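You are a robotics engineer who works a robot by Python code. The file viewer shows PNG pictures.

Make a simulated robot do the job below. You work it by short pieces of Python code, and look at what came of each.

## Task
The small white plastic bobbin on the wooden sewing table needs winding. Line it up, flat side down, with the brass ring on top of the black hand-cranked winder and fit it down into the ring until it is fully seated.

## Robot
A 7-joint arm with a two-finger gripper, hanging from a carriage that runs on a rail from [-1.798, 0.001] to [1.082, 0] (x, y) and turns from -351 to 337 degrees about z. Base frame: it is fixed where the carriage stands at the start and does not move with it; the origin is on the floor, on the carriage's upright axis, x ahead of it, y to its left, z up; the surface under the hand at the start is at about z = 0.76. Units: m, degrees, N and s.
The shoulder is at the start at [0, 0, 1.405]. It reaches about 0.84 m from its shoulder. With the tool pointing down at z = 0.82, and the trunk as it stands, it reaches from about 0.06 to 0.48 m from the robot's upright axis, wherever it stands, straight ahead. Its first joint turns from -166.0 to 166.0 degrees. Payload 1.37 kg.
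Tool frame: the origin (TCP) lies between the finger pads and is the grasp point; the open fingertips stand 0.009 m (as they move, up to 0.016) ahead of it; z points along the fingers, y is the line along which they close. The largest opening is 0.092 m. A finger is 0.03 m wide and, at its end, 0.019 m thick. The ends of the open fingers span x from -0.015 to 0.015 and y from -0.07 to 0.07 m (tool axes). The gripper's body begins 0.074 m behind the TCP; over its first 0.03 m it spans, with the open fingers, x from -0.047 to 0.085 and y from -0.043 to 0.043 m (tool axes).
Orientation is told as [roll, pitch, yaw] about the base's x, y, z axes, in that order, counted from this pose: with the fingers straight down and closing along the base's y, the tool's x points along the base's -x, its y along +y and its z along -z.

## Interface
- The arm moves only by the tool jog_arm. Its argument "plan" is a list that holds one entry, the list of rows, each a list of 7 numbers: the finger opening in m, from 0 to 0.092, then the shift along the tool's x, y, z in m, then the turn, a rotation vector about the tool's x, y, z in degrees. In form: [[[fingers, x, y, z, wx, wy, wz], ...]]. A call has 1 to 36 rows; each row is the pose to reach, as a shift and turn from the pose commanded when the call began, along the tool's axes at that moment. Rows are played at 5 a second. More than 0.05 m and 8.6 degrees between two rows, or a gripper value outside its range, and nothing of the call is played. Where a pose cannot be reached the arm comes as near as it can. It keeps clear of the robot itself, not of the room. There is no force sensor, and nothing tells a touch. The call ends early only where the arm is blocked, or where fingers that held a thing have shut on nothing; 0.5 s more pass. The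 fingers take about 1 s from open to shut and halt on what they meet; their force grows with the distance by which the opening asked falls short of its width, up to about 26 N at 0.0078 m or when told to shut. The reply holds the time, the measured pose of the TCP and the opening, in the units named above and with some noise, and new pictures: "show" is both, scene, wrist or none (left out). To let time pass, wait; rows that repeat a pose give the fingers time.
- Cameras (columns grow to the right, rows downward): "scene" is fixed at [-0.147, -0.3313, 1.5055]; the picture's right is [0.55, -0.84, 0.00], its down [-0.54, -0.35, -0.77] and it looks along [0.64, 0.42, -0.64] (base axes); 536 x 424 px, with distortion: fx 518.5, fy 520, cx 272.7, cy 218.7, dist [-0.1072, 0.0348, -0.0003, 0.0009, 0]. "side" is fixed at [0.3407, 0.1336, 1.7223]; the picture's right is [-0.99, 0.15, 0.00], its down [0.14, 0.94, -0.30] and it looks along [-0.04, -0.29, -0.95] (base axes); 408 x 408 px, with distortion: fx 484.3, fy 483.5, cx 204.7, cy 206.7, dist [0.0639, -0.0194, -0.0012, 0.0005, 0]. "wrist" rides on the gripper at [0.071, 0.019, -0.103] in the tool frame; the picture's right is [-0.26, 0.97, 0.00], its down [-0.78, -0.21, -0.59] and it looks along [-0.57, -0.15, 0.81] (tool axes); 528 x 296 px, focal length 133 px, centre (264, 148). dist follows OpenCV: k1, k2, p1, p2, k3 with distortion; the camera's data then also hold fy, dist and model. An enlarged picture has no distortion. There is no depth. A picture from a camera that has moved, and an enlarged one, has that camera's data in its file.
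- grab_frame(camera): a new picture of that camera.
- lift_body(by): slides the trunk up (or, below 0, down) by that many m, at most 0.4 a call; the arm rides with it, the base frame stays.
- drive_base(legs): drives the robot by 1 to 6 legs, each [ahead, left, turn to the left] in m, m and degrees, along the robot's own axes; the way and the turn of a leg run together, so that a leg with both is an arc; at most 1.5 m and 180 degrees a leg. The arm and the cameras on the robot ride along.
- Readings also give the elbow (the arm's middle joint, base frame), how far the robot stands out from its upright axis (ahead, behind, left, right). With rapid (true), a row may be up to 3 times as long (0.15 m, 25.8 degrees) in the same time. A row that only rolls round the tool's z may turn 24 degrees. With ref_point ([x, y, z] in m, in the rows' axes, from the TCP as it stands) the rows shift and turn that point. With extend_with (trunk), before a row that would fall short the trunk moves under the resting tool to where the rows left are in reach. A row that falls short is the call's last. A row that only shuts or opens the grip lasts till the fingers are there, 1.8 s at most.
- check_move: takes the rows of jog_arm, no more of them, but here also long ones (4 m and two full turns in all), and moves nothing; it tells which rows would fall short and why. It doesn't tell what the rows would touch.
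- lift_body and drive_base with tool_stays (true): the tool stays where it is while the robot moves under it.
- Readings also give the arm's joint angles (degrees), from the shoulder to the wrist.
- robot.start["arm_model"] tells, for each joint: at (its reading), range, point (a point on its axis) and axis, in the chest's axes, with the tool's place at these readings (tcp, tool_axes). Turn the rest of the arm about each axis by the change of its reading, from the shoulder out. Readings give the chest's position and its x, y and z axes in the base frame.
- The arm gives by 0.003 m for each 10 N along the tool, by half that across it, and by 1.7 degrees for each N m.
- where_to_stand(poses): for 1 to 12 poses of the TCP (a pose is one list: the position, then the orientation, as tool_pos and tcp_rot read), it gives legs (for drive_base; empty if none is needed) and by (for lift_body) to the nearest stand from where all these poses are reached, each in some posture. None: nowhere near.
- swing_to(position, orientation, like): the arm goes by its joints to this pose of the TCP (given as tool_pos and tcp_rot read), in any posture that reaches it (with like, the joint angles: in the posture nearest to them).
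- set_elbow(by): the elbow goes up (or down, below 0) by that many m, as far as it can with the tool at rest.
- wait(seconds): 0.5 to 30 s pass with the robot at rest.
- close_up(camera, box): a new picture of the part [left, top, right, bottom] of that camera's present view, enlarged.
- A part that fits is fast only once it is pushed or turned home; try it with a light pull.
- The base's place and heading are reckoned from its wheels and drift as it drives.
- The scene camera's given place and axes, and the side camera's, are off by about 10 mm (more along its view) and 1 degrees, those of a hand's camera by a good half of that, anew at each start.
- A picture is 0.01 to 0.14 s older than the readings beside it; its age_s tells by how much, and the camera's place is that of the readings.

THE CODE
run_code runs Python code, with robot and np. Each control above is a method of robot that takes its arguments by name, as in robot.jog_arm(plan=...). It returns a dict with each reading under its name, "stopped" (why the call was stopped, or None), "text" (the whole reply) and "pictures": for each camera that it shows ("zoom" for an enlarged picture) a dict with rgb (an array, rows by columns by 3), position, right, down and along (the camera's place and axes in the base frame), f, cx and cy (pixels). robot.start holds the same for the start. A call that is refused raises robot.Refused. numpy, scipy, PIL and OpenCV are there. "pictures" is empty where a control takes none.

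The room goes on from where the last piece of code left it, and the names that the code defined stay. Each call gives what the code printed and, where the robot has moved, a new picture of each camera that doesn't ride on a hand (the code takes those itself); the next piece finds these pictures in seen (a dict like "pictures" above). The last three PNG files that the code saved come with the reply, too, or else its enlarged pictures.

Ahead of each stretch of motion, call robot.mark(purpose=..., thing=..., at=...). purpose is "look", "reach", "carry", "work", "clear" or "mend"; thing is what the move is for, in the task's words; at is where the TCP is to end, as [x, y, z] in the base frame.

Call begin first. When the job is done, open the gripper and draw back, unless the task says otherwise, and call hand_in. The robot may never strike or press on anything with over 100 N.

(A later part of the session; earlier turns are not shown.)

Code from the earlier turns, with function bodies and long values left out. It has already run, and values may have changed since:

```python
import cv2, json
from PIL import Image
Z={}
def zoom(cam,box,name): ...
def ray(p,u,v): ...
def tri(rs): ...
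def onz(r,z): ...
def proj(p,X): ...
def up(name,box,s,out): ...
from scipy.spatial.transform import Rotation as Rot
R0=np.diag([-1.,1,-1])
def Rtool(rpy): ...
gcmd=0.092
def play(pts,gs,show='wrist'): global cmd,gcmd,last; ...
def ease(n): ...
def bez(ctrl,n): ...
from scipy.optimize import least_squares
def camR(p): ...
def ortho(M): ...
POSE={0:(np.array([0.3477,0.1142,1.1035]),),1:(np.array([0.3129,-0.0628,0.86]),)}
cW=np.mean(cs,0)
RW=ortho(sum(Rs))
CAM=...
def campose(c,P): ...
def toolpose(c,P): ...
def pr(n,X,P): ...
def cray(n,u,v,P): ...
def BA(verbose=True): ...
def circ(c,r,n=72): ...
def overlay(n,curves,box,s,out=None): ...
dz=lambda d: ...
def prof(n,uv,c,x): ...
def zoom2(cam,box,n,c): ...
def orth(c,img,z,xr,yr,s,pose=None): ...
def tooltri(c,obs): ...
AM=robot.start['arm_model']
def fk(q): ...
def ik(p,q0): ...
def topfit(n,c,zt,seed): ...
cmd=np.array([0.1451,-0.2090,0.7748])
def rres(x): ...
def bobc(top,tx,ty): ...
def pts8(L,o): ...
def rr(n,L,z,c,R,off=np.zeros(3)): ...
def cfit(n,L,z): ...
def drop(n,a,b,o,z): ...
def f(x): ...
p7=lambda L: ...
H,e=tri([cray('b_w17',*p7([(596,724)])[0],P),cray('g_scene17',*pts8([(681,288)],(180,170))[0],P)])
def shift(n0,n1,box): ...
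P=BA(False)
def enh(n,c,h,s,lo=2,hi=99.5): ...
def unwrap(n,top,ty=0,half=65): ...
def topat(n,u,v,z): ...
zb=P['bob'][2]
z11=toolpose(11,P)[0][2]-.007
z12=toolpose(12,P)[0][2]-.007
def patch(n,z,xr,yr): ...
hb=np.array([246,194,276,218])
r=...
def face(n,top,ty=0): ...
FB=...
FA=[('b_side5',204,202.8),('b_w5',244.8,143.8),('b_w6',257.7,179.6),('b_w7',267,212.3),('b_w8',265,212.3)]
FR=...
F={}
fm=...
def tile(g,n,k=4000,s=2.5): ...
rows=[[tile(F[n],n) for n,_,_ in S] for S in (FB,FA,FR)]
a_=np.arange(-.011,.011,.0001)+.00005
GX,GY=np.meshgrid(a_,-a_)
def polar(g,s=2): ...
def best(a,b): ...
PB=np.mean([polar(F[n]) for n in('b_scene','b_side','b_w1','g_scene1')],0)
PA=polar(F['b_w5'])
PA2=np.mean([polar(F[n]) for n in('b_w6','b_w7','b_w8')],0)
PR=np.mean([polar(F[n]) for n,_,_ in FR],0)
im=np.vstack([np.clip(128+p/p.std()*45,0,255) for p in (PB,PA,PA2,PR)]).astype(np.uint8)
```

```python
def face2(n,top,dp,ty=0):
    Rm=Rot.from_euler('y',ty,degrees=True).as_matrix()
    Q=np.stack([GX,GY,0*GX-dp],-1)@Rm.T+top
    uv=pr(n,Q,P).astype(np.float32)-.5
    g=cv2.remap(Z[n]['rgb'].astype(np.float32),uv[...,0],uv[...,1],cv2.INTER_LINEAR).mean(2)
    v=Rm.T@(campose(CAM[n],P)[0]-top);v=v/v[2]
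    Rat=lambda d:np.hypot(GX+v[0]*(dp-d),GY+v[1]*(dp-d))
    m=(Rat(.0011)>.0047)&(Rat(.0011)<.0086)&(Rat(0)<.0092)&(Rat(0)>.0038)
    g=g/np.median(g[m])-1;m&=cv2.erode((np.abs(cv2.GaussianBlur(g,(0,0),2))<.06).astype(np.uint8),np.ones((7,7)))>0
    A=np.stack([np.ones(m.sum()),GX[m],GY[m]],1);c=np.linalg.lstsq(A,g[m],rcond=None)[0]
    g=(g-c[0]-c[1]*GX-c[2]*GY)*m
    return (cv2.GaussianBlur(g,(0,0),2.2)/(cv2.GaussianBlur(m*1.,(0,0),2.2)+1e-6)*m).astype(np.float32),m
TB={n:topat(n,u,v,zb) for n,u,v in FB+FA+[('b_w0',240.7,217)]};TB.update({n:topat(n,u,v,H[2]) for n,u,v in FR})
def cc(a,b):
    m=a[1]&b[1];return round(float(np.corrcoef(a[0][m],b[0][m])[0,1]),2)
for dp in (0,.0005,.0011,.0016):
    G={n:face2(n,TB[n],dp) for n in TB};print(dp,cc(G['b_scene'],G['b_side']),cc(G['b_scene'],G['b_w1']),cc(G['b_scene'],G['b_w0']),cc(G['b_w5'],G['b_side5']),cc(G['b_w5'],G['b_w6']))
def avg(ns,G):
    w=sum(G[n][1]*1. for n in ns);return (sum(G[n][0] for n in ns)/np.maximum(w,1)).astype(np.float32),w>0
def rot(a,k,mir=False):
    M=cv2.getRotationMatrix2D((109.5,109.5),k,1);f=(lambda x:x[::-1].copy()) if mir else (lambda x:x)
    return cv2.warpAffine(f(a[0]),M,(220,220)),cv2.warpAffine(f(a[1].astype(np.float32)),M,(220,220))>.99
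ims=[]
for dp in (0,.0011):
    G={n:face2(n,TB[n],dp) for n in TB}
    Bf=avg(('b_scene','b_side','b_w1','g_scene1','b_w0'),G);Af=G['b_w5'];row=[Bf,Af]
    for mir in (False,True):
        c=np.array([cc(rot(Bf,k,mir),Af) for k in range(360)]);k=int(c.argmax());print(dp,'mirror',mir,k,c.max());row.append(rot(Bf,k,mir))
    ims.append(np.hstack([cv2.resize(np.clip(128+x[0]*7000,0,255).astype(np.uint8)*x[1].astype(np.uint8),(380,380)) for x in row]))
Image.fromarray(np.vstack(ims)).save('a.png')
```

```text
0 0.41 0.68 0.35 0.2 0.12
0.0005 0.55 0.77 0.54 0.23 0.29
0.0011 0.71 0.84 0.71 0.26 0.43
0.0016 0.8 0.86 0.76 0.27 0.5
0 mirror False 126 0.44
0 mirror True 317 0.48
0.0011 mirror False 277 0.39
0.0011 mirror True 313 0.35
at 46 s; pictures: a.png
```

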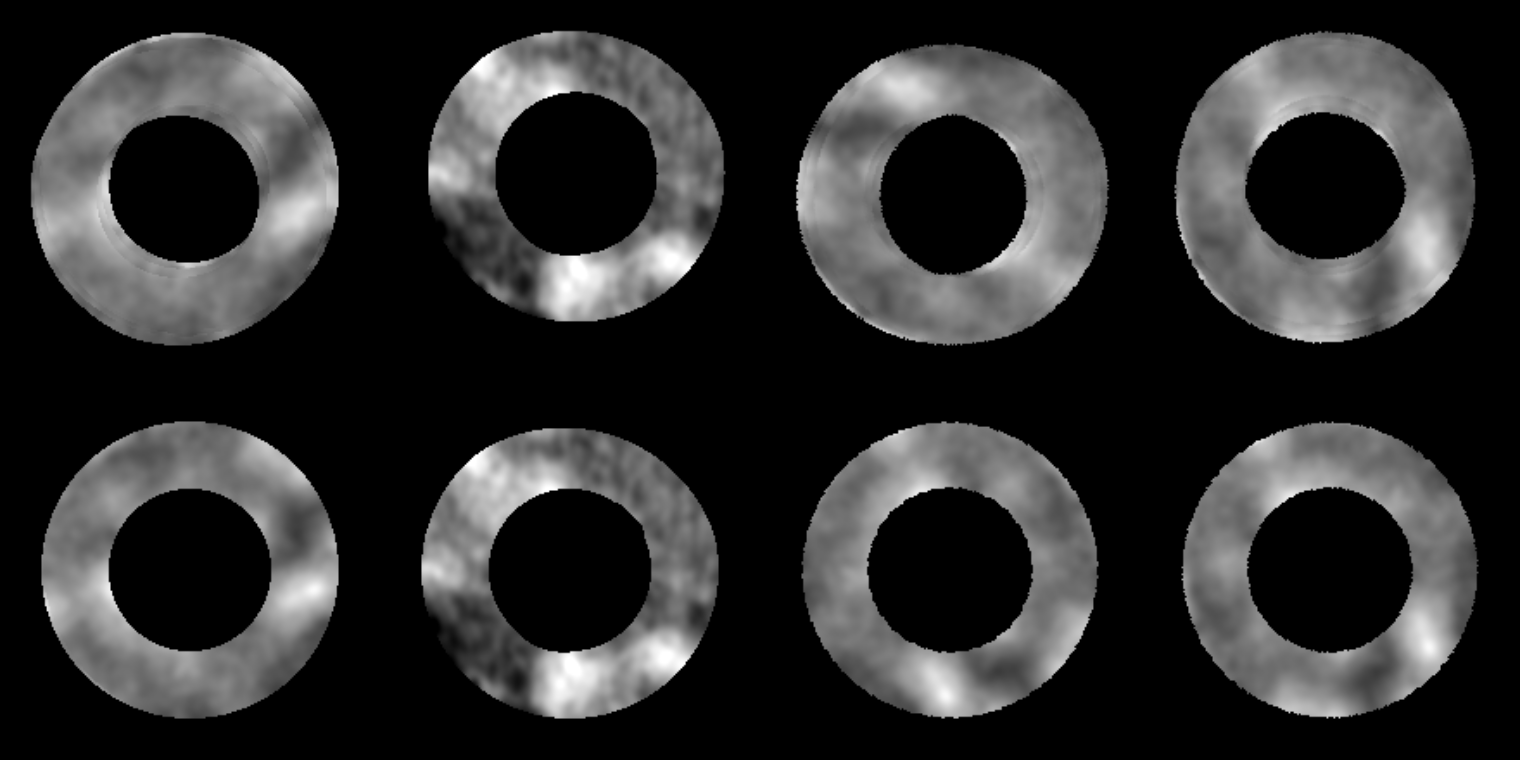

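```python
def hp(a,s=14):
    g,m=a;l=cv2.GaussianBlur(g*m,(0,0),s)/(cv2.GaussianBlur(m.astype(np.float32),(0,0),s)+1e-6);return ((g-l)*m).astype(np.float32),m
dp=.0017
G={n:face2(n,TB[n],dp) for n in TB}
for n,u,v,z,ty in (('g_scene11',274,196,z11,3),('b_w11',265.2,215.7,z11,3),('g_scene12',265.2,190.5,z12,3),('b_w12',265.2,215.7,z12,3),('b_w10',265.2,215.7,.785,3),('g_scene10',246,192,.785,3)):
    G[n]=face2(n,topat(n,u,v,z),dp,ty)
S={'before':avg(('b_scene','b_side','b_w1','g_scene1','b_w0'),G),'before_shade':avg(('b_w2','g_scene2'),G),'w5':G['b_w5'],'table':avg(('b_w6','b_w7'),G),
   'held':avg(('g_scene11','b_w11','g_scene12','b_w12'),G),'ring':avg([n for n,_,_ in FR],G)}
def bestk(a,b):
    a=hp(a,20);b=hp(b,20);c=np.array([cc(rot(a,k),b) for k in range(0,360,2)]);return int(c.argmax()*2),float(c.max())
for x,y in (('before','before_shade'),('w5','table'),('w5','held'),('w5','ring'),('held','ring'),('before','w5'),('before','table'),('before','held'),('before','ring')): print(x,y,bestk(S[x],S[y]))
T_=[cv2.resize(np.clip(128+hp(x,20)[0]/hp(x,20)[0][x[1]].std()*45,0,255).astype(np.uint8)*x[1].astype(np.uint8),(400,400)) for x in S.values()]
Image.fromarray(np.vstack([np.hstack(T_[:3]),np.hstack(T_[3:])])).save('a.png')
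```

```text
before before_shade (0, 0.75)
w5 table (0, 0.58)
w5 held (8, 0.61)
w5 ring (8, 0.72)
held ring (0, 0.62)
before w5 (272, 0.27)
before table (274, 0.2)
before held (84, 0.27)
before ring (284, 0.3)
at 46 s; pictures: a.png
```

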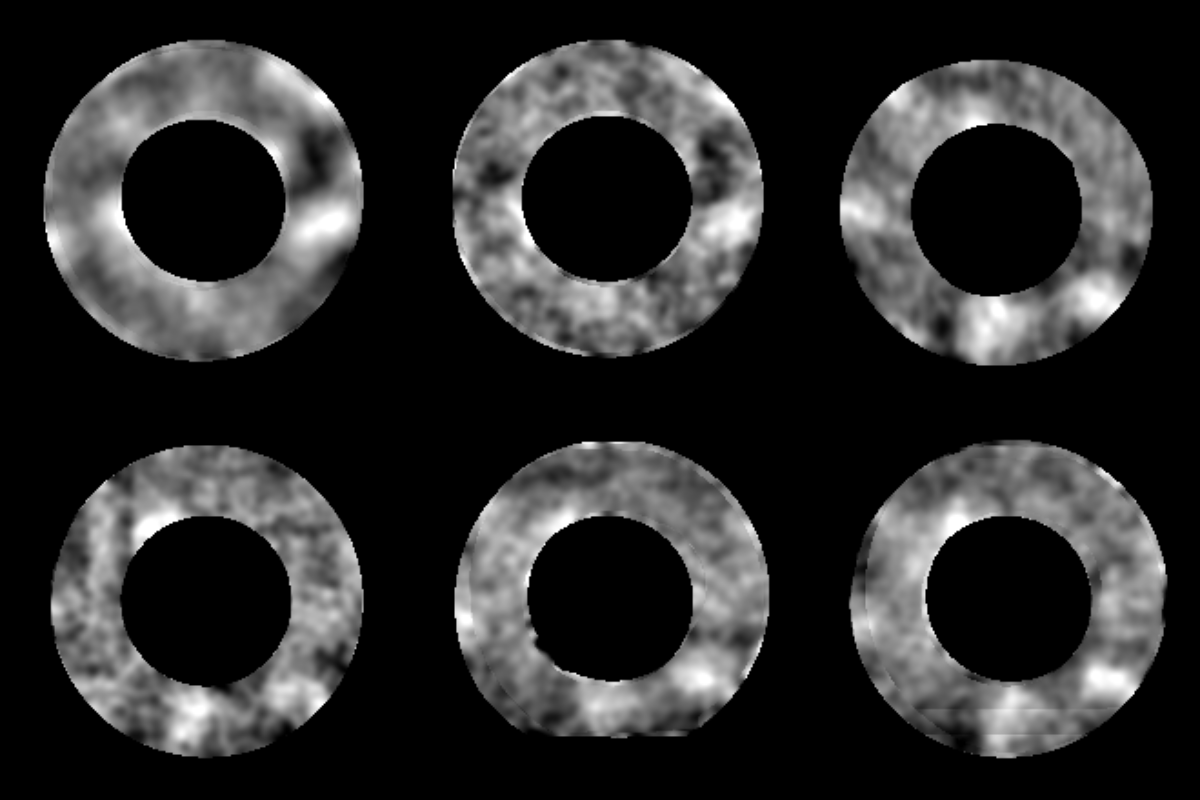

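```python
RNG=np.array(AM['range'])
def ik2(p,R,q0,dzt=0):
    def f(q):
        a,b=fk(q);return np.r_[(a[-1]+[0,0,dzt]-p)*1000,Rot.from_matrix(b@R.T).as_rotvec()*500,(q-q0)*0.01]
    s=least_squares(f,np.clip(q0,RNG[:,0]+3.1,RNG[:,1]-3.1),bounds=(RNG[:,0]+3,RNG[:,1]-3),max_nfev=25);return s.x,np.linalg.norm(s.fun[:6])
BOX={'winder':([.45,-.162,.75],[.535,-.068,.88]),'crank':([.365,-.127,.82],[.45,-.103,.905]),'spools':([.245,-.47,.75],[.335,-.33,.83]),'spools2':([.13,-.47,.75],[.215,-.365,.83]),
 'bed':([-.5,-.29,.75],[-.018,-.015,.84]),'lever':([-.1,-.175,.87],[.01,-.11,1.0]),'head':([-.5,-.22,.84],[-.03,-.08,1.1]),'table':([-1,-.6,.7],[.95,.115,.757])}
def spheres(q,dzt):
    J,R=fk(q);J=J+[0,0,dzt];W=J[5];z=R[:,2]
    q2=q.copy();q2[5]+=1;ax=Rot.from_matrix(fk(q2)[1]@R.T).as_rotvec();ax/=np.linalg.norm(ax)
    if (J[4]-W)@ax<0: ax=-ax
    S_=[(W+ax*s,.044) for s in(-.012,.02,.045,.07)]+[(W+ax*.065+(J[3]-W-ax*.065)*s,.05+.025*s) for s in(.2,.4,.6,.8,1)]+[(W+z*s,.042) for s in(.04,.08)]
    S_+=[(J[7]+R@np.array([.08,.02,-.11]),.03)]
    return S_
def clear(q,dzt):
    out={}
    for k,(lo,hi) in BOX.items(): out[k]=min(np.linalg.norm(np.maximum(0,np.maximum(np.array(lo)-c,c-np.array(hi))))-r_ for c,r_ in spheres(q,dzt))
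    k=min(out,key=out.get);return round(out[k],3),k
import time;t0=time.time()
for (x,y,yaw) in [(.12,-.14,-30),(.12,-.12,-45),(.12,-.08,-60),(.11,-.05,-70),(.11,-.03,-90),(.10,-.17,-20),(.10,-.22,20),(.10,-.24,40),(.12,-.25,55),(.10,0.0,0),(.33,-.2,-175),(.32,-.2,-165)]:
  for dzt in (0,-.06,-.11):
    q=np.array([25,-20,45,45,0,-72,-25-yaw],float);res=[]
    for pit in (0,25,50,70):
        R=Rtool([0,pit,yaw]);q,e=ik2(np.array([x,y,.772])-R[:,2]*.0173,R,q,dzt);res.append((round(e,1),*clear(q,dzt)))
    print((x,y,yaw,dzt),q.round(0),'err',max(r_[0] for r_ in res),min((float(r_[1]),r_[2]) for r_ in res))
    if max(r_[0] for r_ in res)<.5: break
print(time.time()-t0)
```

```text
(0.12, -0.14, -30, 0) [  29.   36.  -13.   20.    1. -110.    1.] err 65.5 (0.013, 'head')
(0.12, -0.14, -30, -0.06) [  30.   42.  -13.   14.    0. -112.    0.] err 22.9 (0.011, 'head')
(0.12, -0.14, -30, -0.11) [  30.   57.  -23.    5.   -0. -109.   -0.] err 5.8 (0.014, 'head')
(0.12, -0.12, -45, 0) [  35.   35.  -13.   22.   10. -111.    7.] err 59.6 (0.013, 'head')
(0.12, -0.12, -45, -0.06) [  36.   42.  -13.   14.    9. -112.    7.] err 17.1 (0.015, 'head')
(0.12, -0.12, -45, -0.11) [  36.   57.  -23.    5.    9. -109.    6.] err 8.4 (-0.003, 'spools')
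(0.12, -0.08, -60, 0) [  40.   33.  -13.   24.   20. -110.   15.] err 40.1 (0.015, 'head')
(0.12, -0.08, -60, -0.06) [  41.   28.    8.    9.   20. -112.   14.] err 0.0 (0.013, 'spools')
(0.11, -0.05, -70, 0) [  44.   30.  -13.   25.   25. -107.   18.] err 20.7 (0.007, 'head')
(0.11, -0.05, -70, -0.06) [  45.    8.   33.    5.   26. -112.   19.] err 4.1 (-0.011, 'head')
(0.11, -0.05, -70, -0.11) [  43.    5.   38.    5.   27. -112.   21.] err 52.8 (-0.02, 'table')
(0.11, -0.03, -90, 0) [  56.   26.  -12.   26.   33. -104.   21.] err 0.5 (-0.011, 'head')
(0.11, -0.03, -90, -0.06) [  56.  -11.   51.   10.   34. -112.   27.] err 0.0 (-0.04, 'head')
(0.1, -0.17, -20, 0) [  29.   36.  -13.   18.   -9. -107.   -6.] err 63.1 (-0.008, 'lever')
(0.1, -0.17, -20, -0.06) [  29.   39.  -13.   17.  -10. -112.   -7.] err 19.6 (-0.008, 'lever')
(0.1, -0.17, -20, -0.11) [  30.   55.  -23.    5.  -10. -107.   -6.] err 7.7 (-0.008, 'lever')
(0.1, -0.22, 20, 0) [ 16.  32. -13.  13. -33. -95. -18.] err 36.7 (0.009, 'head')
(0.1, -0.22, 20, -0.06) [  16.   17.    9.   15.  -35. -104.  -24.] err 0.0 (0.012, 'crank')
(0.1, -0.24, 40, 0) [ 11.  27. -13.  11. -47. -86. -20.] err 12.5 (0.003, 'head')
(0.1, -0.24, 40, -0.06) [  11.   -4.   23.   26.  -48. -100.  -34.] err 0.0 (0.005, 'head')
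(0.12, -0.25, 55, 0) [  7.  24. -11.  10. -57. -81. -20.] err 0.1 (0.006, 'head')
(0.1, 0.0, 0, 0) [ -11.   30.  -13.   22.   11. -108.    7.] err 24.4 (-0.032, 'head')
(0.1, 0.0, 0, -0.06) [ -10.   13.   24.    5.   11. -112.    8.] err 8.5 (-0.069, 'head')
(0.1, 0.0, 0, -0.11) [ -10.   27.    8.    5.   10. -112.    7.] err 55.2 (-0.075, 'head')
(0.33, -0.2, -175, 0) [ 63.   1.   9.  45.  85. -61.  60.] err 0.0 (-0.012, 'head')
(0.32, -0.2, -165, 0) [ 66.  14.   1.  34.  80. -71.  53.] err 0.0 (-0.002, 'head')
3.860217571258545
at 46 s; pictures: none, as the robot has not moved
```

```python
for (x,y,yaw) in [(.20,-.13,45),(.20,-.13,55),(.17,-.14,45),(.17,-.14,55),(.15,-.15,50),(.20,-.15,60),(.18,-.16,60)]:
  for dzt in (0,-.04,-.08):
    q=np.array([25,-20,45,45,0,-72,-25-yaw],float);res=[]
    for pit in (0,25,50,70):
        R=Rtool([0,pit,yaw]);q,e=ik2(np.array([x,y,.772])-R[:,2]*.0173,R,q,dzt);res.append((round(e,1),*clear(q,dzt)))
    print((x,y,yaw,dzt),q.round(0),'err',max(r_[0] for r_ in res),[(float(r_[1]),r_[2]) for r_ in res])
Rc=R0.copy()
def mkrows(poses,gs):
    return [[float(g),*map(float,Rc.T@(np.array(p)-cmd)),*map(float,Rot.from_matrix(Rc.T@R).as_rotvec(degrees=True))] for (p,R),g in zip(poses,gs)]
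for (x,y,yaw) in [(.17,-.14,55),(.15,-.15,50),(.18,-.16,60)]:
    ps=[(np.array([.49,-.115,.92]),R0),(np.array([.36,-.2,.89]),Rtool([0,0,yaw/2]))]
    for pit in (0,25,50,60,70):
        R=Rtool([0,pit,yaw]);ps.append((np.array([x,y,.772])-R[:,2]*.0173,R))
    print((x,y,yaw),robot.check_move(plan=[mkrows(ps,[.0125]*len(ps))])['text'])
```

```text
(0.2, -0.13, 45, 0) [-14.  33. -13.  14. -30. -97. -17.] err 45.2 [(0.02, 'head'), (0.021, 'head'), (0.056, 'crank'), (0.067, 'table')]
(0.2, -0.13, 45, -0.04) [ -13.   35.  -13.   13.  -30. -100.  -18.] err 15.0 [(0.017, 'head'), (0.01, 'head'), (0.056, 'crank'), (0.041, 'table')]
(0.2, -0.13, 45, -0.08) [ -13.   15.   15.   17.  -32. -110.  -24.] err 0.0 [(0.016, 'head'), (0.007, 'head'), (0.053, 'head'), (0.026, 'table')]
(0.2, -0.13, 55, 0) [-19.  31. -13.  13. -34. -94. -18.] err 32.3 [(0.02, 'head'), (0.014, 'head'), (0.075, 'head'), (0.056, 'table')]
(0.2, -0.13, 55, -0.04) [-18.  33. -12.  13. -35. -97. -19.] err 1.4 [(0.017, 'head'), (0.005, 'head'), (0.049, 'head'), (0.029, 'table')]
(0.2, -0.13, 55, -0.08) [ -18.    4.   22.   22.  -37. -110.  -29.] err 0.0 [(0.016, 'head'), (0.004, 'head'), (0.036, 'head'), (0.021, 'table')]
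(0.17, -0.14, 45, 0) [-13.  31. -13.  14. -30. -96. -16.] err 30.3 [(0.018, 'head'), (0.012, 'head'), (0.061, 'crank'), (0.055, 'table')]
(0.17, -0.14, 45, -0.04) [ -12.   28.   -6.   13.  -31. -100.  -18.] err 0.0 [(0.017, 'head'), (0.006, 'head'), (0.042, 'head'), (0.028, 'table')]
(0.17, -0.14, 45, -0.08) [ -12.    2.   25.   23.  -33. -112.  -26.] err 0.0 [(0.019, 'head'), (0.007, 'head'), (0.028, 'head'), (0.024, 'table')]
(0.17, -0.14, 55, 0) [-18.  28. -13.  13. -34. -93. -17.] err 18.1 [(0.018, 'head'), (0.01, 'head'), (0.045, 'head'), (0.044, 'table')]
(0.17, -0.14, 55, -0.04) [ -18.    9.   12.   18.  -36. -102.  -23.] err 0.0 [(0.017, 'head'), (0.005, 'head'), (0.025, 'head'), (0.027, 'table')]
(0.17, -0.14, 55, -0.08) [ -18.   -6.   26.   31.  -38. -111.  -30.] err 0.0 [(0.019, 'head'), (0.005, 'head'), (0.013, 'head'), (0.02, 'table')]
(0.15, -0.15, 50, 0) [-15.  28. -13.  13. -33. -93. -16.] err 15.0 [(0.019, 'head'), (0.012, 'head'), (0.036, 'head'), (0.041, 'table')]
(0.15, -0.15, 50, -0.04) [ -14.    6.   14.   21.  -35. -104.  -23.] err 0.0 [(0.021, 'head'), (0.009, 'head'), (0.019, 'head'), (0.027, 'table')]
(0.15, -0.15, 50, -0.08) [ -14.   -8.   28.   31.  -37. -112.  -30.] err 0.0 [(0.023, 'head'), (0.009, 'head'), (0.01, 'head'), (0.021, 'table')]
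(0.2, -0.15, 60, 0) [-17.  30. -13.  12. -40. -91. -19.] err 24.3 [(0.021, 'head'), (0.013, 'head'), (0.059, 'head'), (0.049, 'table')]
(0.2, -0.15, 60, -0.04) [-17.  16.   6.  15. -41. -98. -25.] err 0.0 [(0.018, 'head'), (0.006, 'head'), (0.038, 'head'), (0.026, 'table')]
(0.2, -0.15, 60, -0.08) [ -16.   -2.   25.   26.  -43. -107.  -33.] err 0.0 [(0.017, 'head'), (0.006, 'head'), (0.025, 'head'), (0.017, 'table')]
(0.18, -0.16, 60, 0) [-16.  28. -13.  12. -41. -89. -18.] err 14.9 [(0.018, 'head'), (0.012, 'head'), (0.041, 'head'), (0.041, 'table')]
(0.18, -0.16, 60, -0.04) [-16.   6.  14.  19. -42. -99. -27.] err 0.0 [(0.016, 'head'), (0.008, 'head'), (0.022, 'head'), (0.024, 'table')]
(0.18, -0.16, 60, -0.08) [ -15.   -8.   28.   30.  -44. -107.  -34.] err 0.0 [(0.016, 'head'), (0.008, 'head'), (0.012, 'head'), (0.016, 'table')]
(0.17, -0.14, 55) would fall short: row 7 (row 7: the arm is stretched; short by 0.002 m and 5.0 degrees; the last pose is in reach with the trunk moved by -0.1 m; with extend_with the robot looks for a place from which the rows are in reach)
(0.15, -0.15, 50) would fall short: row 7 (row 7: the arm is stretched; short by 0.002 m and 4.0 degrees; the last pose is in reach with the trunk moved by -0.1 m; with extend_with the robot looks for a place from which the rows are in reach)
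(0.18, -0.16, 60) would fall short: row 7 (row 7: the arm is stretched; short by 0.002 m and 4.0 degrees; the last pose is in reach with the trunk moved by -0.1 m; with extend_with the robot looks for a place from which the rows are in reach)
at 46 s; pictures: scene, side
```

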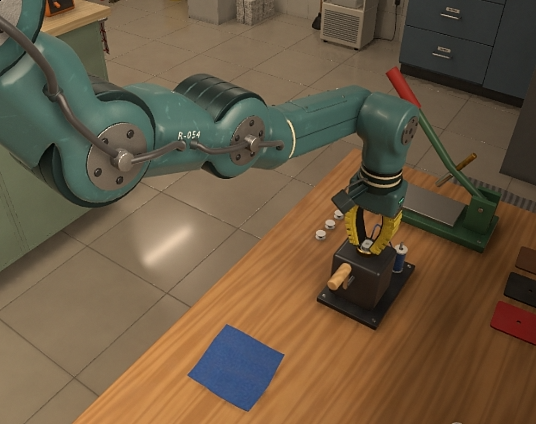

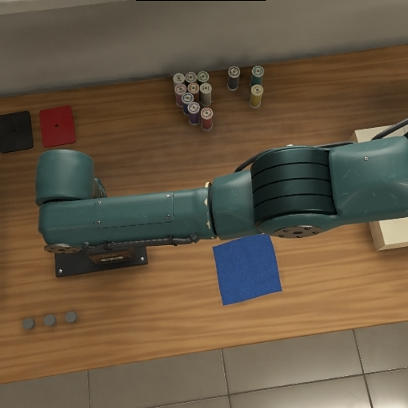

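```python
def play2(poses,gs,show='wrist'):
    global cmd,Rc,gcmd,last
    r=robot.jog_arm(plan=[mkrows(poses,gs)],show=show)
    cmd=np.array(poses[-1][0],float);Rc=poses[-1][1];gcmd=gs[-1];last=r
    if r['stopped'] and 'measured' in r['stopped']: cmd=np.array(r['tool_pos']);Rc=Rtool(r['tcp_rot'])
    print('cmd',cmd.round(4),'stopped',r['stopped']);print(r['text']);return r
SP=np.array([0.18,-0.175]);YAW=50
tgt=np.array([*SP,0.858])
robot.mark(purpose='mend',thing='white plastic bobbin',at=[0.18,-0.175,0.788])
n=19;pts=bez([cmd,[0.4923,-0.1156,0.95],[0.47,-0.19,0.95],[0.36,-0.24,0.87],tgt],n)
print(pts.round(3))
yw=YAW*np.r_[np.zeros(3),ease(n-3)]
r=play2([(p,Rtool([0,0,y])) for p,y in zip(pts,yw)],[0.0125]*n)
zoom2('wrist',[222,98,322,154],'b_w25',25)
ok=False
try:
    s=shift('b_w24','b_w25',np.array([238,172,290,222]));print('in hand',s);ok=s[1]>.9 and np.abs(s[0]).max()<5
except Exception as e: print('no match')
if ok and r['stopped'] is None:
    r=robot.lift_body(by=-0.07);print(r['text']);cmd=cmd-[0,0,.07]
    zoom2('wrist',[222,98,322,154],'b_w26',26)
```

```text
[[ 0.492 -0.116  0.899]
 [ 0.492 -0.117  0.908]
 [ 0.489 -0.123  0.919]
 [ 0.481 -0.136  0.928]
 [ 0.467 -0.152  0.93 ]
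 [ 0.449 -0.168  0.926]
 [ 0.427 -0.181  0.919]
 [ 0.402 -0.191  0.91 ]
 [ 0.375 -0.198  0.901]
 [ 0.347 -0.202  0.891]
 [ 0.319 -0.203  0.883]
 [ 0.291 -0.201  0.875]
 [ 0.265 -0.198  0.87 ]
 [ 0.242 -0.193  0.865]
 [ 0.221 -0.188  0.862]
 [ 0.204 -0.183  0.86 ]
 [ 0.191 -0.179  0.859]
 [ 0.183 -0.176  0.858]
 [ 0.18  -0.175  0.858]]
cmd [ 0.18  -0.175  0.858] stopped None
time_s: 50.0
tool_pos: [0.1794, -0.1753, 0.8585]
tcp_rot: [0.1, -0.3, 50.3]
grip_width: 0.0146
joint angles: [30.4, -45.9, 59.4, 69.2, 0.3, -82.7, -80.7]
elbow: [-0.036, 0.0223, 1.1526]
joints allow a turn about the tool's z of: [250.0, -90.0]
trunk travel left (down, up): [-0.444, 0.216]
robot x, y, heading: [-0.0025, 0.0007, 0.1]
stands out: [0.33, 0.181, 0.134, 0.239]
chest position: [0.0002, -0.0007, 1.4047]
chest axes: [[1.0, 0.0, 0.0], [0.0, 1.0, 0.0], [0.0, 0.0, 1.0]]
in hand (array([-0.  ,  0.14]), 0.994)
time_s: 51.6
tool_pos: [0.1801, -0.1742, 0.7885]
tcp_rot: [0.0, -0.3, 50.3]
grip_width: 0.0146
joint angles: [30.4, -45.4, 58.9, 68.7, 0.3, -82.2, -80.6]
elbow: [-0.0353, 0.0219, 1.0873]
trunk travel left (down, up): [-0.374, 0.286]
robot x, y, heading: [-0.0025, 0.0007, 0.1]
stands out: [0.33, 0.18, 0.133, 0.239]
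chest position: [0.0008, -0.0001, 1.3381]
chest axes: [[1.0, 0.0, 0.0], [0.0, 1.0, 0.0], [0.0, 0.0, 1.0]]
at 52 s; pictures: scene, side, b_w25.png, b_w26.png
```

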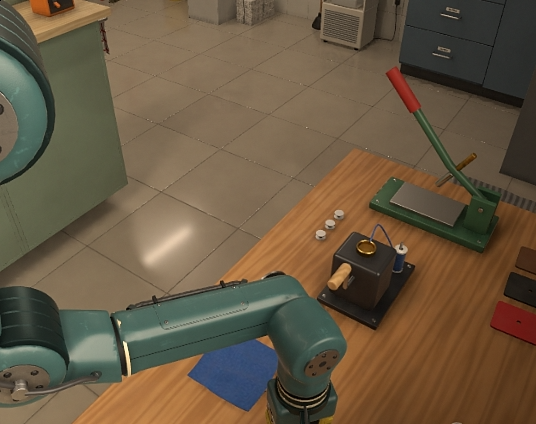

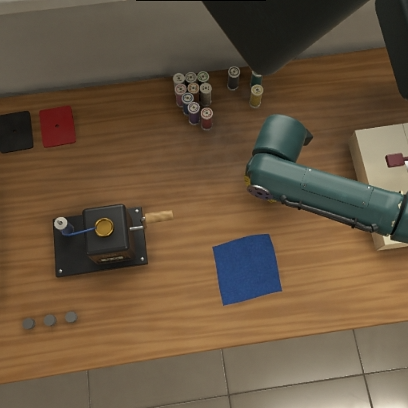

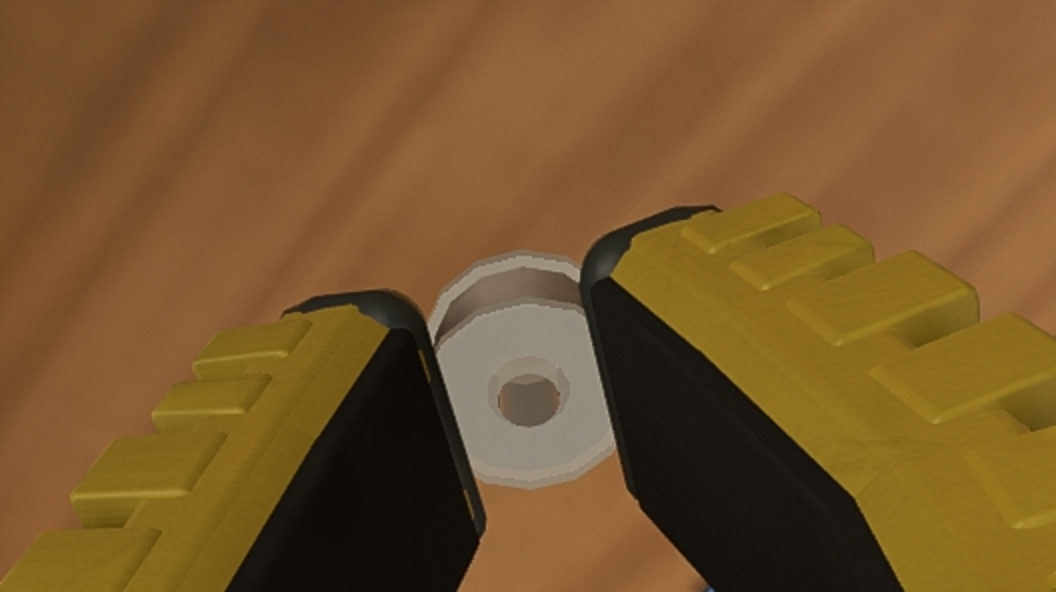

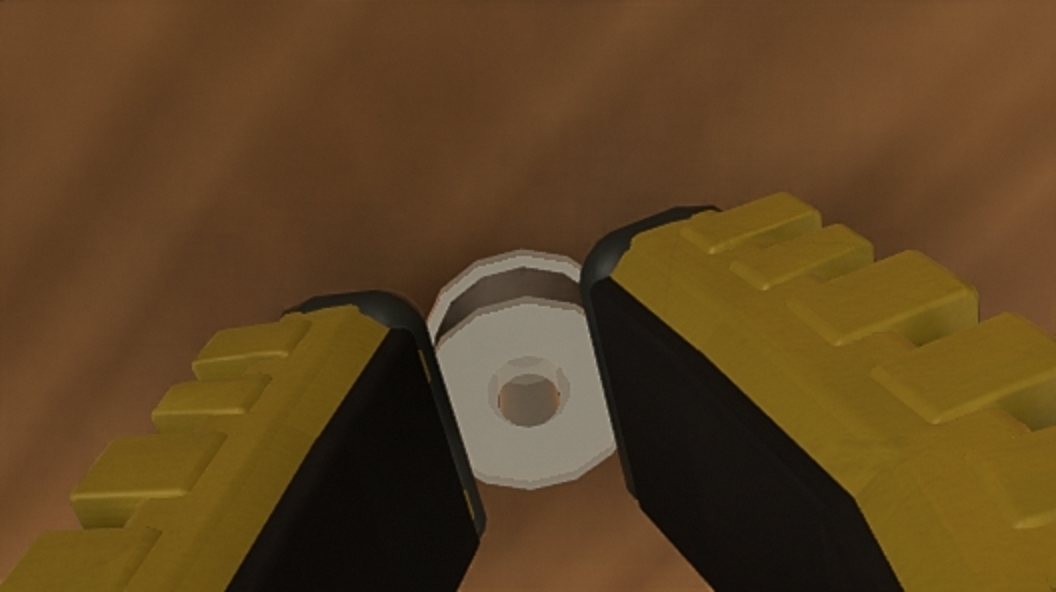

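```python
def pose_c(c,pit,yaw=YAW,ref=(0,0,.0173)):
    R=Rtool([0,pit,yaw]);return (np.array(c)-R@np.array(ref),R)
n=14;e=ease(n)
poses=[pose_c([*SP,0.7707+0.0068*min(1,3*s)],69*s) for s in e]
print(robot.check_move(plan=[mkrows(poses+[pose_c([*SP,0.769],72)],[.0125]*(n+1))])['text'])
q=np.array(r['joint angles'])
for p,R in poses[2::3]+[pose_c([*SP,0.7705],70)]:
    q,er=ik2(p,R,q,-.0667);print(q.round(0),round(er,2),clear(q,-.0667),(fk(q)[0][3]-[0,0,.0667]).round(3))
```

```text
every row is in reach
[ 23. -45.  58.  67.  -8. -83. -72.] 0.0 (np.float64(0.017), 'head') [-0.036  0.015  1.084]
[  8. -38.  54.  59. -23. -91. -55.] 0.0 (np.float64(0.008), 'head') [-0.018  0.003  1.075]
[  -3.  -22.   44.   43.  -34. -100.  -42.] 0.0 (np.float64(0.028), 'head') [3.200e-02 1.000e-03 1.062e+00]
[  -7.   -4.   30.   26.  -40. -105.  -34.] 0.0 (np.float64(0.042), 'table') [0.086 0.01  1.057]
[  -8.    6.   20.   18.  -41. -104.  -29.] 0.0 (np.float64(0.02), 'table') [0.115 0.016 1.058]
at 52 s; pictures: scene, side
```

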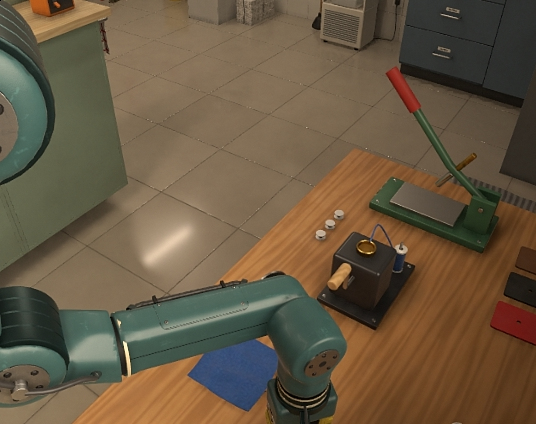

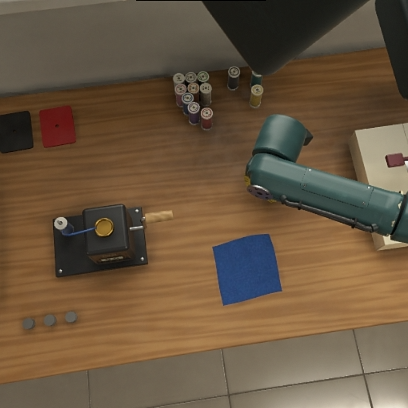

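```python
poses=[pose_c([*SP,0.7707+0.0058*min(1,3*s)],65*s) for s in e]
robot.mark(purpose='mend',thing='white plastic bobbin',at=poses[-1][0].tolist())
r=play2(poses,[0.0125]*n)
zoom2('wrist',[222,98,322,154],'b_w27',27)
zoom2('scene',[150,235,390,424],'g_scene27','scene')
zoom2('side',[140,160,300,320],'g_side27','side')
```

```text
cmd [ 0.1901 -0.163   0.7838] stopped None
time_s: 54.9
tool_pos: [0.19, -0.1617, 0.785]
tcp_rot: [0.4, 64.7, 50.4]
grip_width: 0.0146
joint angles: [-7.0, -5.3, 31.9, 24.7, -39.5, -104.4, -33.5]
elbow: [0.0845, 0.0122, 1.0584]
joints allow a turn about the tool's z of: [210.0, -140.0]
trunk travel left (down, up): [-0.374, 0.286]
robot x, y, heading: [-0.0025, 0.0007, 0.1]
stands out: [0.377, 0.094, 0.094, 0.191]
chest position: [0.0008, -0.0001, 1.3381]
chest axes: [[1.0, 0.0, -0.0001], [0.0, 1.0, 0.0], [0.0001, 0.0, 1.0]]
at 55 s; pictures: scene, side, b_w27.png, g_scene27.png, g_side27.png
```

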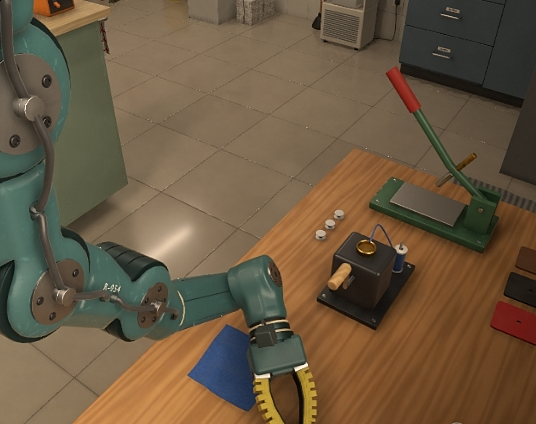

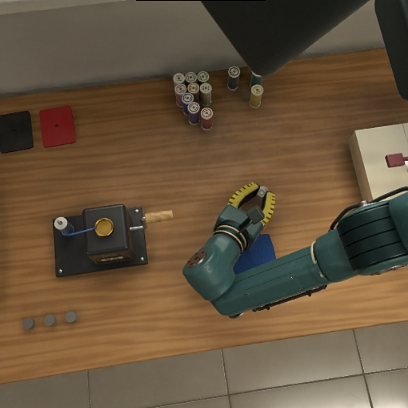

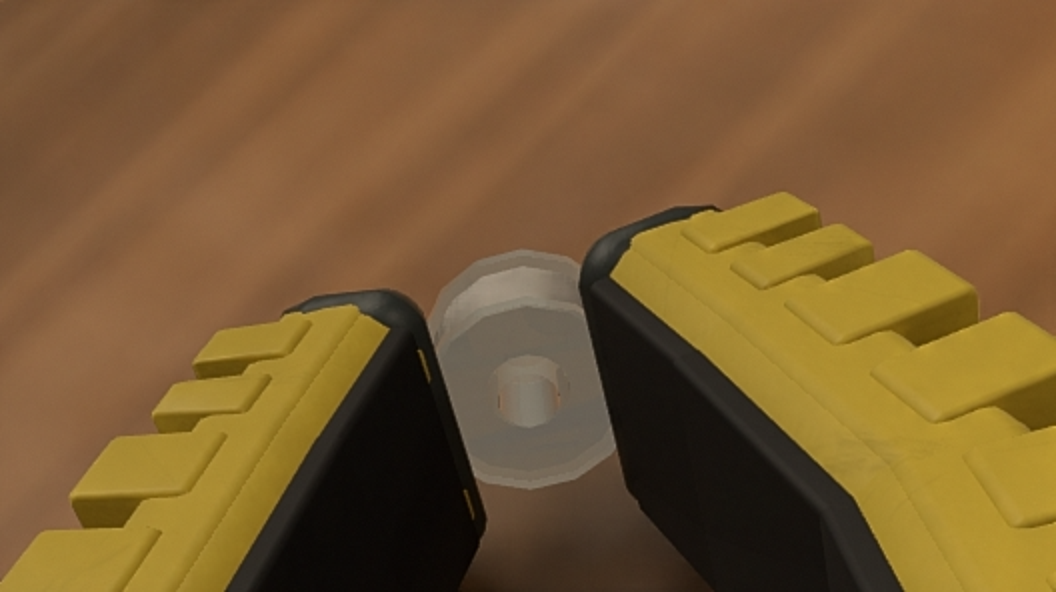

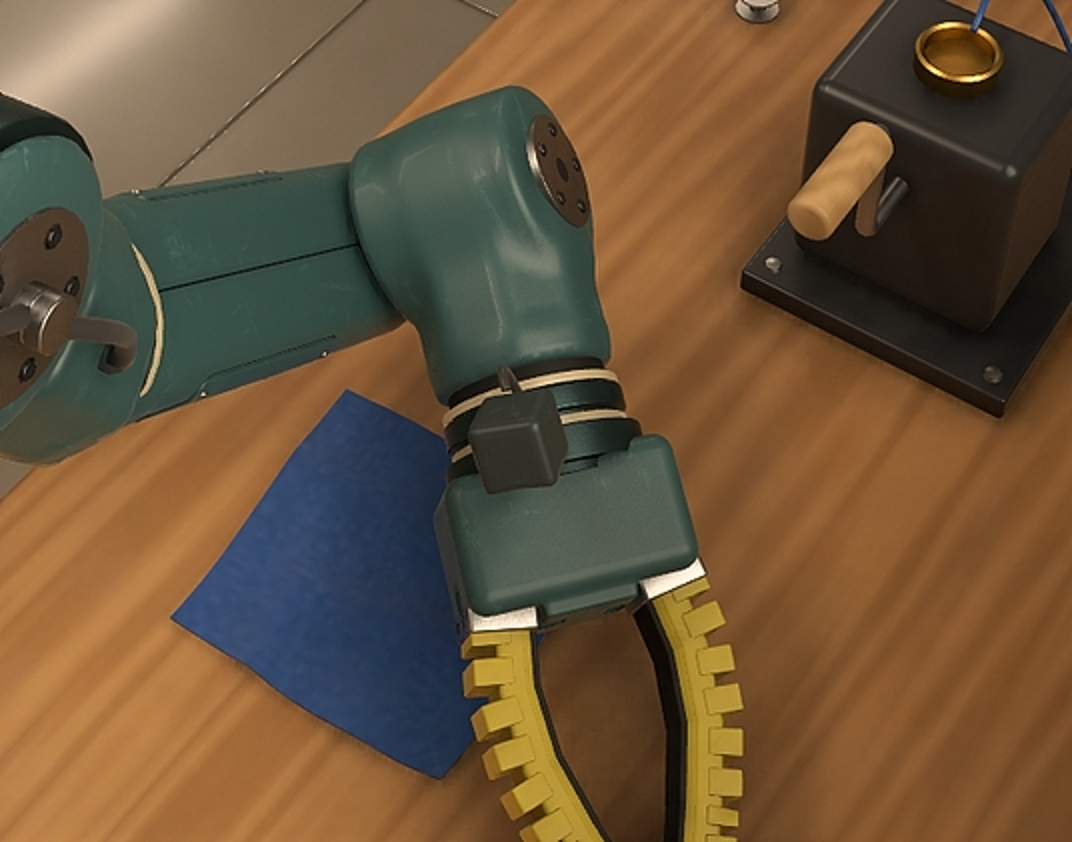

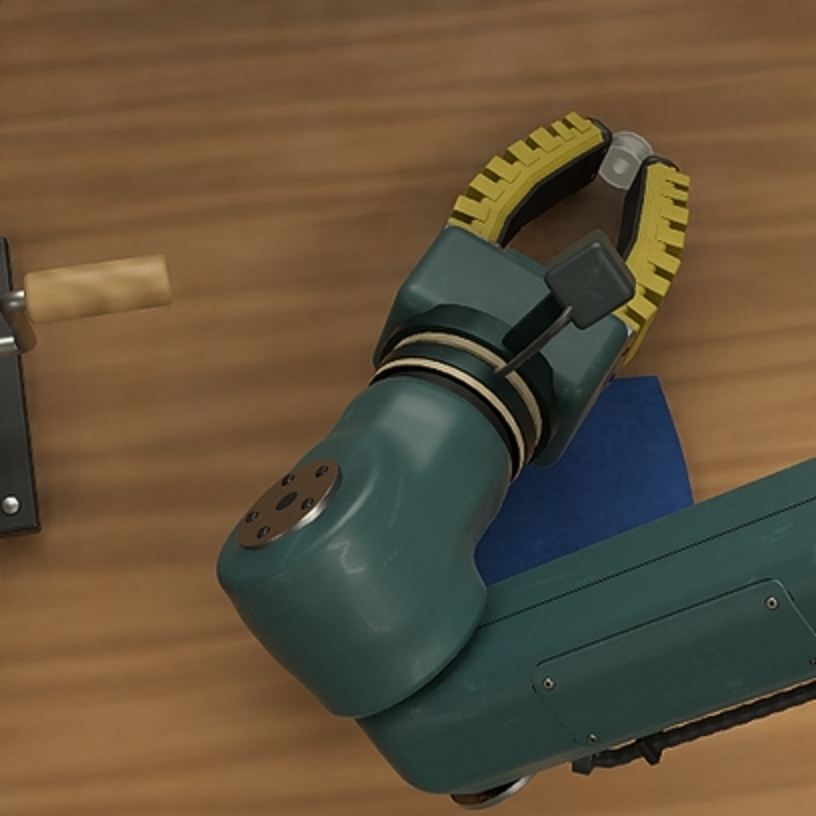

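```python
t,Rt=toolpose(1,P)
for zt in (-.10,-.11,-.12):
    A=[Rt.T@(onz(cray('g_side1',u/2,v/2,P),t[2]-zt)-t) for u,v in((303,373),(322,528))]
    X,_=tri([(t+Rt@A[1],np.array([0,0,1.])),cray('g_side1',333/2,564/2,P)]);print(zt,np.round(A,4).tolist(),(Rt.T@(X-t)).round(4))
for pit in (69,70,71,72):
    p,R=pose_c([*SP,0.7705],pit);q,_=ik2(p,R,np.array(r['joint angles']),-.0667);S_=spheres(q,-.0667);ax=(S_[1][0]-S_[0][0])/.032;W=S_[0][0]+ax*.012
    print(pit,[round(((p+R@np.array(v))[2]-.7572)*1000,1) for v in((-.0134,0,.0165),(-.015,0,.014),(-.0105,0,.0232),(-.047,0,-.074),(-.047,0,-.084))],'wrist',round((W[2]+ax[2]*.095-.04*np.hypot(*ax[:2])-.7572)*1000,1))
zoom2('side',[228,158,296,226],'b_side27','side')
```

```text
-0.1 [[-0.0467, -0.0207, -0.1], [-0.0472, 0.0112, -0.1001]] [-0.047   0.0112 -0.0678]
-0.11 [[-0.0466, -0.0178, -0.11], [-0.047, 0.0136, -0.1101]] [-0.0468  0.0136 -0.0782]
-0.12 [[-0.0464, -0.015, -0.12], [-0.0468, 0.016, -0.1201]] [-0.0466  0.016  -0.0886]
69 [np.float64(1.1), np.float64(0.5), np.float64(1.4), np.float64(2.1), np.float64(5.7)] wrist 20.4
70 [np.float64(1.0), np.float64(0.3), np.float64(1.4), np.float64(0.4), np.float64(3.8)] wrist 17.1
71 [np.float64(0.9), np.float64(0.2), np.float64(1.5), np.float64(-1.4), np.float64(1.8)] wrist 13.8
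72 [np.float64(0.8), np.float64(0.1), np.float64(1.5), np.float64(-3.2), np.float64(-0.1)] wrist 10.7
at 55 s; pictures: b_side27.png
```

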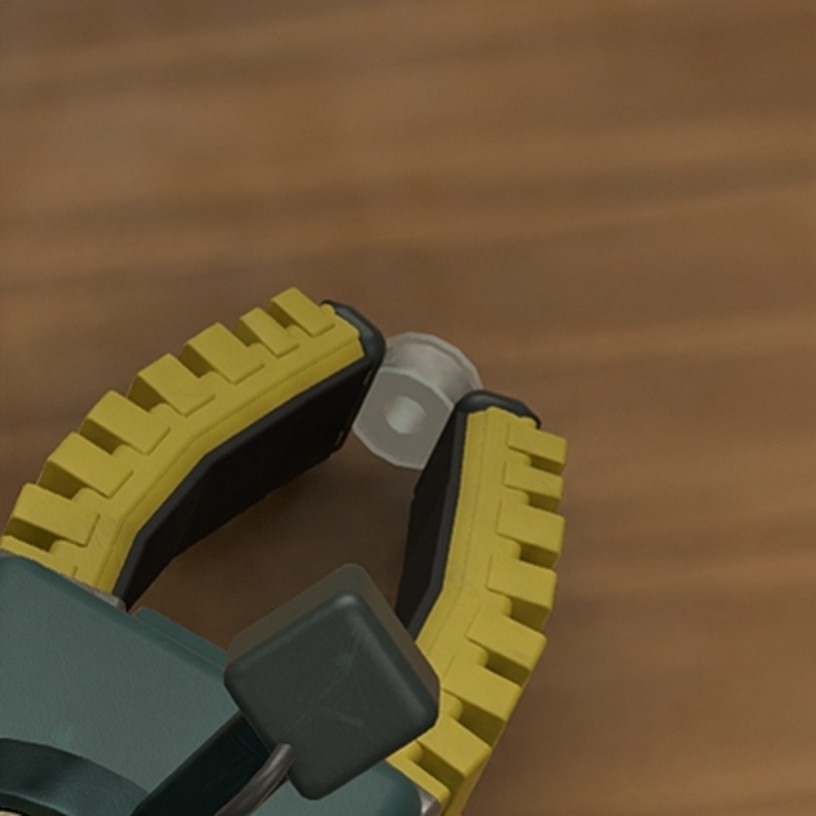

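```python
poses=[pose_c([*SP,0.7765+(0.7701-0.7765)*s],65+6.3*s) for s in ease(5)]
robot.mark(purpose='mend',thing='white plastic bobbin',at=poses[-1][0].tolist())
r=play2(poses+[poses[-1]]*3,[0.0125]*5+[0.018,0.0215,0.0215])
zoom2('wrist',[222,98,322,154],'b_w28',28)
zoom2('side',[228,158,296,226],'b_side28','side')
```

```text
cmd [ 0.1905 -0.1624  0.7756] stopped None
time_s: 56.6
tool_pos: [0.1916, -0.1618, 0.7778]
tcp_rot: [0.6, 70.7, 50.7]
grip_width: 0.0223
joint angles: [-8.1, 6.8, 20.8, 15.2, -40.4, -103.5, -28.1]
elbow: [0.1181, 0.0153, 1.0625]
joints allow a turn about the tool's z of: [200.0, -140.0]
trunk travel left (down, up): [-0.374, 0.286]
robot x, y, heading: [-0.0025, 0.0007, 0.1]
stands out: [0.384, 0.094, 0.094, 0.192]
chest position: [0.0008, -0.0003, 1.3382]
chest axes: [[1.0, 0.0, 0.0], [0.0, 1.0, -0.0002], [0.0, 0.0002, 1.0]]
at 57 s; pictures: scene, side, b_w28.png, b_side28.png
```

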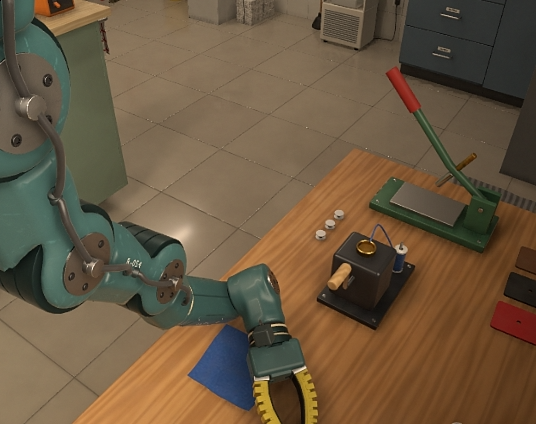

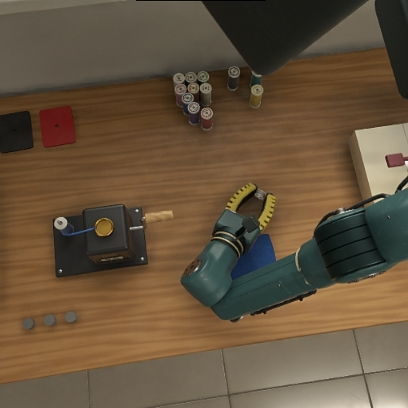

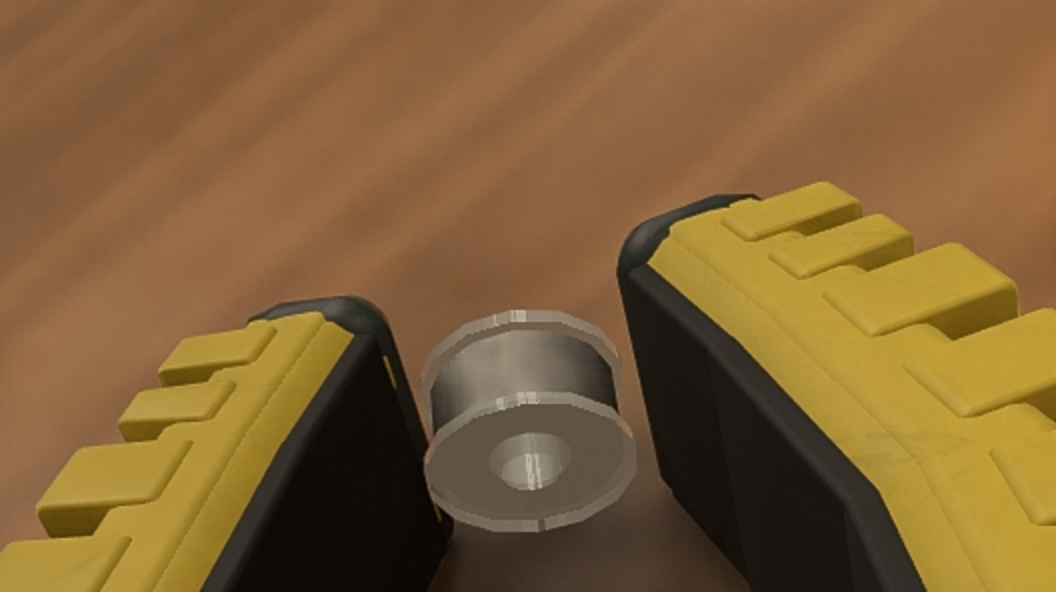

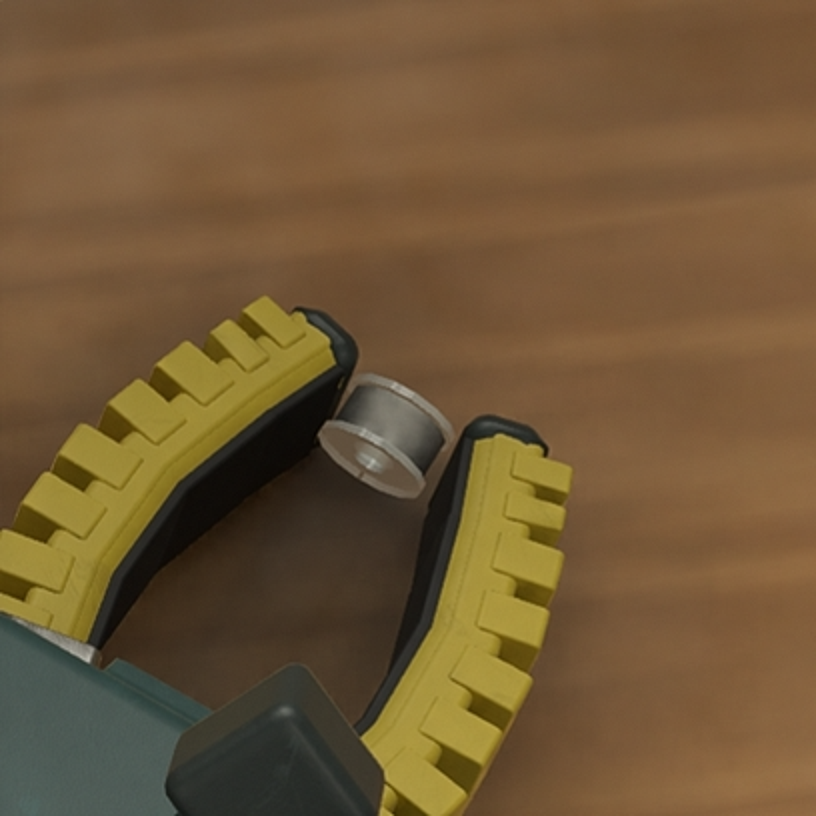

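```python
def wray(n,u,v,t,Rt):
    e=P['wrist'];o=t+Rt@(cW+RW@e[:3]);R=Rt@RW@Rot.from_rotvec(e[3:]).as_matrix();p=Z[n]
    d=R@np.array([(u-p['cx'])/p['f'],(v-p['cy'])/p['f'],1]);return o,d/np.linalg.norm(d)
rw=wray('b_w28',530/2,467/2,np.array(r['tool_pos']),Rtool(r['tcp_rot']));rs_=cray('b_side28',370/2,461/2,P)
print(tri([rw,rs_]),onz(rw,.7675),onz(rs_,.7675))
hdir=np.array([np.cos(np.radians(YAW)),np.sin(np.radians(YAW)),0])
BC=(onz(rw,.7675)+onz(rs_,.7675))/2-hdir*.00585;print('centre',BC)
# tip reference point (tool z 0.015): up, over the bobbin, down on its far side
tip0=cmd+Rc[:,2]*.015
end=np.r_[(BC-hdir*.026)[:2],0.7572+0.0125]
n=15;pts=bez([tip0,tip0+[0,0,.05],end+[0,0,.05],end],n);pit=71.3*(1-ease(n-1));pit=np.r_[pit,0]
poses=[pose_c(p,a,ref=(0,0,.015)) for p,a in zip(pts,pit)]
gs=[.026]*5+[.02,.012,.004]+[0]*7
for (p,R),g_ in zip(poses,gs):
    c=p+R@np.array([-.014,0,.016]);print(round((c-BC)@hdir*1000,1),round((c[2]-.7572)*1000,1),g_)
```

```text
(array([ 0.19197304, -0.16194042,  0.77797504]), [np.float64(4.174236778273253e-06), np.float64(4.1742367782254395e-06)]) [ 0.18785581 -0.1687287   0.7675    ] [ 0.19025012 -0.16521702  0.7675    ]
centre [ 0.18529266 -0.17145422  0.7675    ]
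-0.2 1.2 0.026
0.5 4.3 0.026
1.3 9.3 0.026
2.1 15.8 0.026
2.5 23.5 0.026
1.9 32.0 0.02
-0.9 40.2 0.012
-6.9 40.9 0.004
-9.7 35.3 0
-11.0 29.4 0
-11.6 23.9 0
-11.9 19.1 0
-12.0 15.3 0
-12.0 12.6 0
-12.0 11.5 0
at 57 s; pictures: none, as the robot has not moved
```

```python
robot.mark(purpose='mend',thing='white plastic bobbin',at=poses[-1][0].tolist())
r=play2(poses,gs)
zoom2('wrist',[212,98,332,166],'b_w29',29)
zoom2('side',[228,158,296,226],'b_side29','side')
```

```text
cmd [ 0.1686 -0.1914  0.7847] stopped None
time_s: 59.9
tool_pos: [0.1682, -0.1909, 0.7835]
tcp_rot: [0.2, 0.0, 50.0]
grip_width: 0.0
joint angles: [34.9, -44.5, 59.2, 66.7, 0.0, -81.5, -84.8]
elbow: [-0.0278, 0.0217, 1.0829]
joints allow a turn about the tool's z of: [250.0, -80.0]
trunk travel left (down, up): [-0.374, 0.286]
robot x, y, heading: [-0.0025, 0.0007, 0.1]
stands out: [0.33, 0.174, 0.142, 0.255]
chest position: [0.0008, -0.0001, 1.3381]
chest axes: [[1.0, 0.0, 0.0], [0.0, 1.0, 0.0], [0.0, 0.0, 1.0]]
at 60 s; pictures: scene, side, b_w29.png, b_side29.png
```

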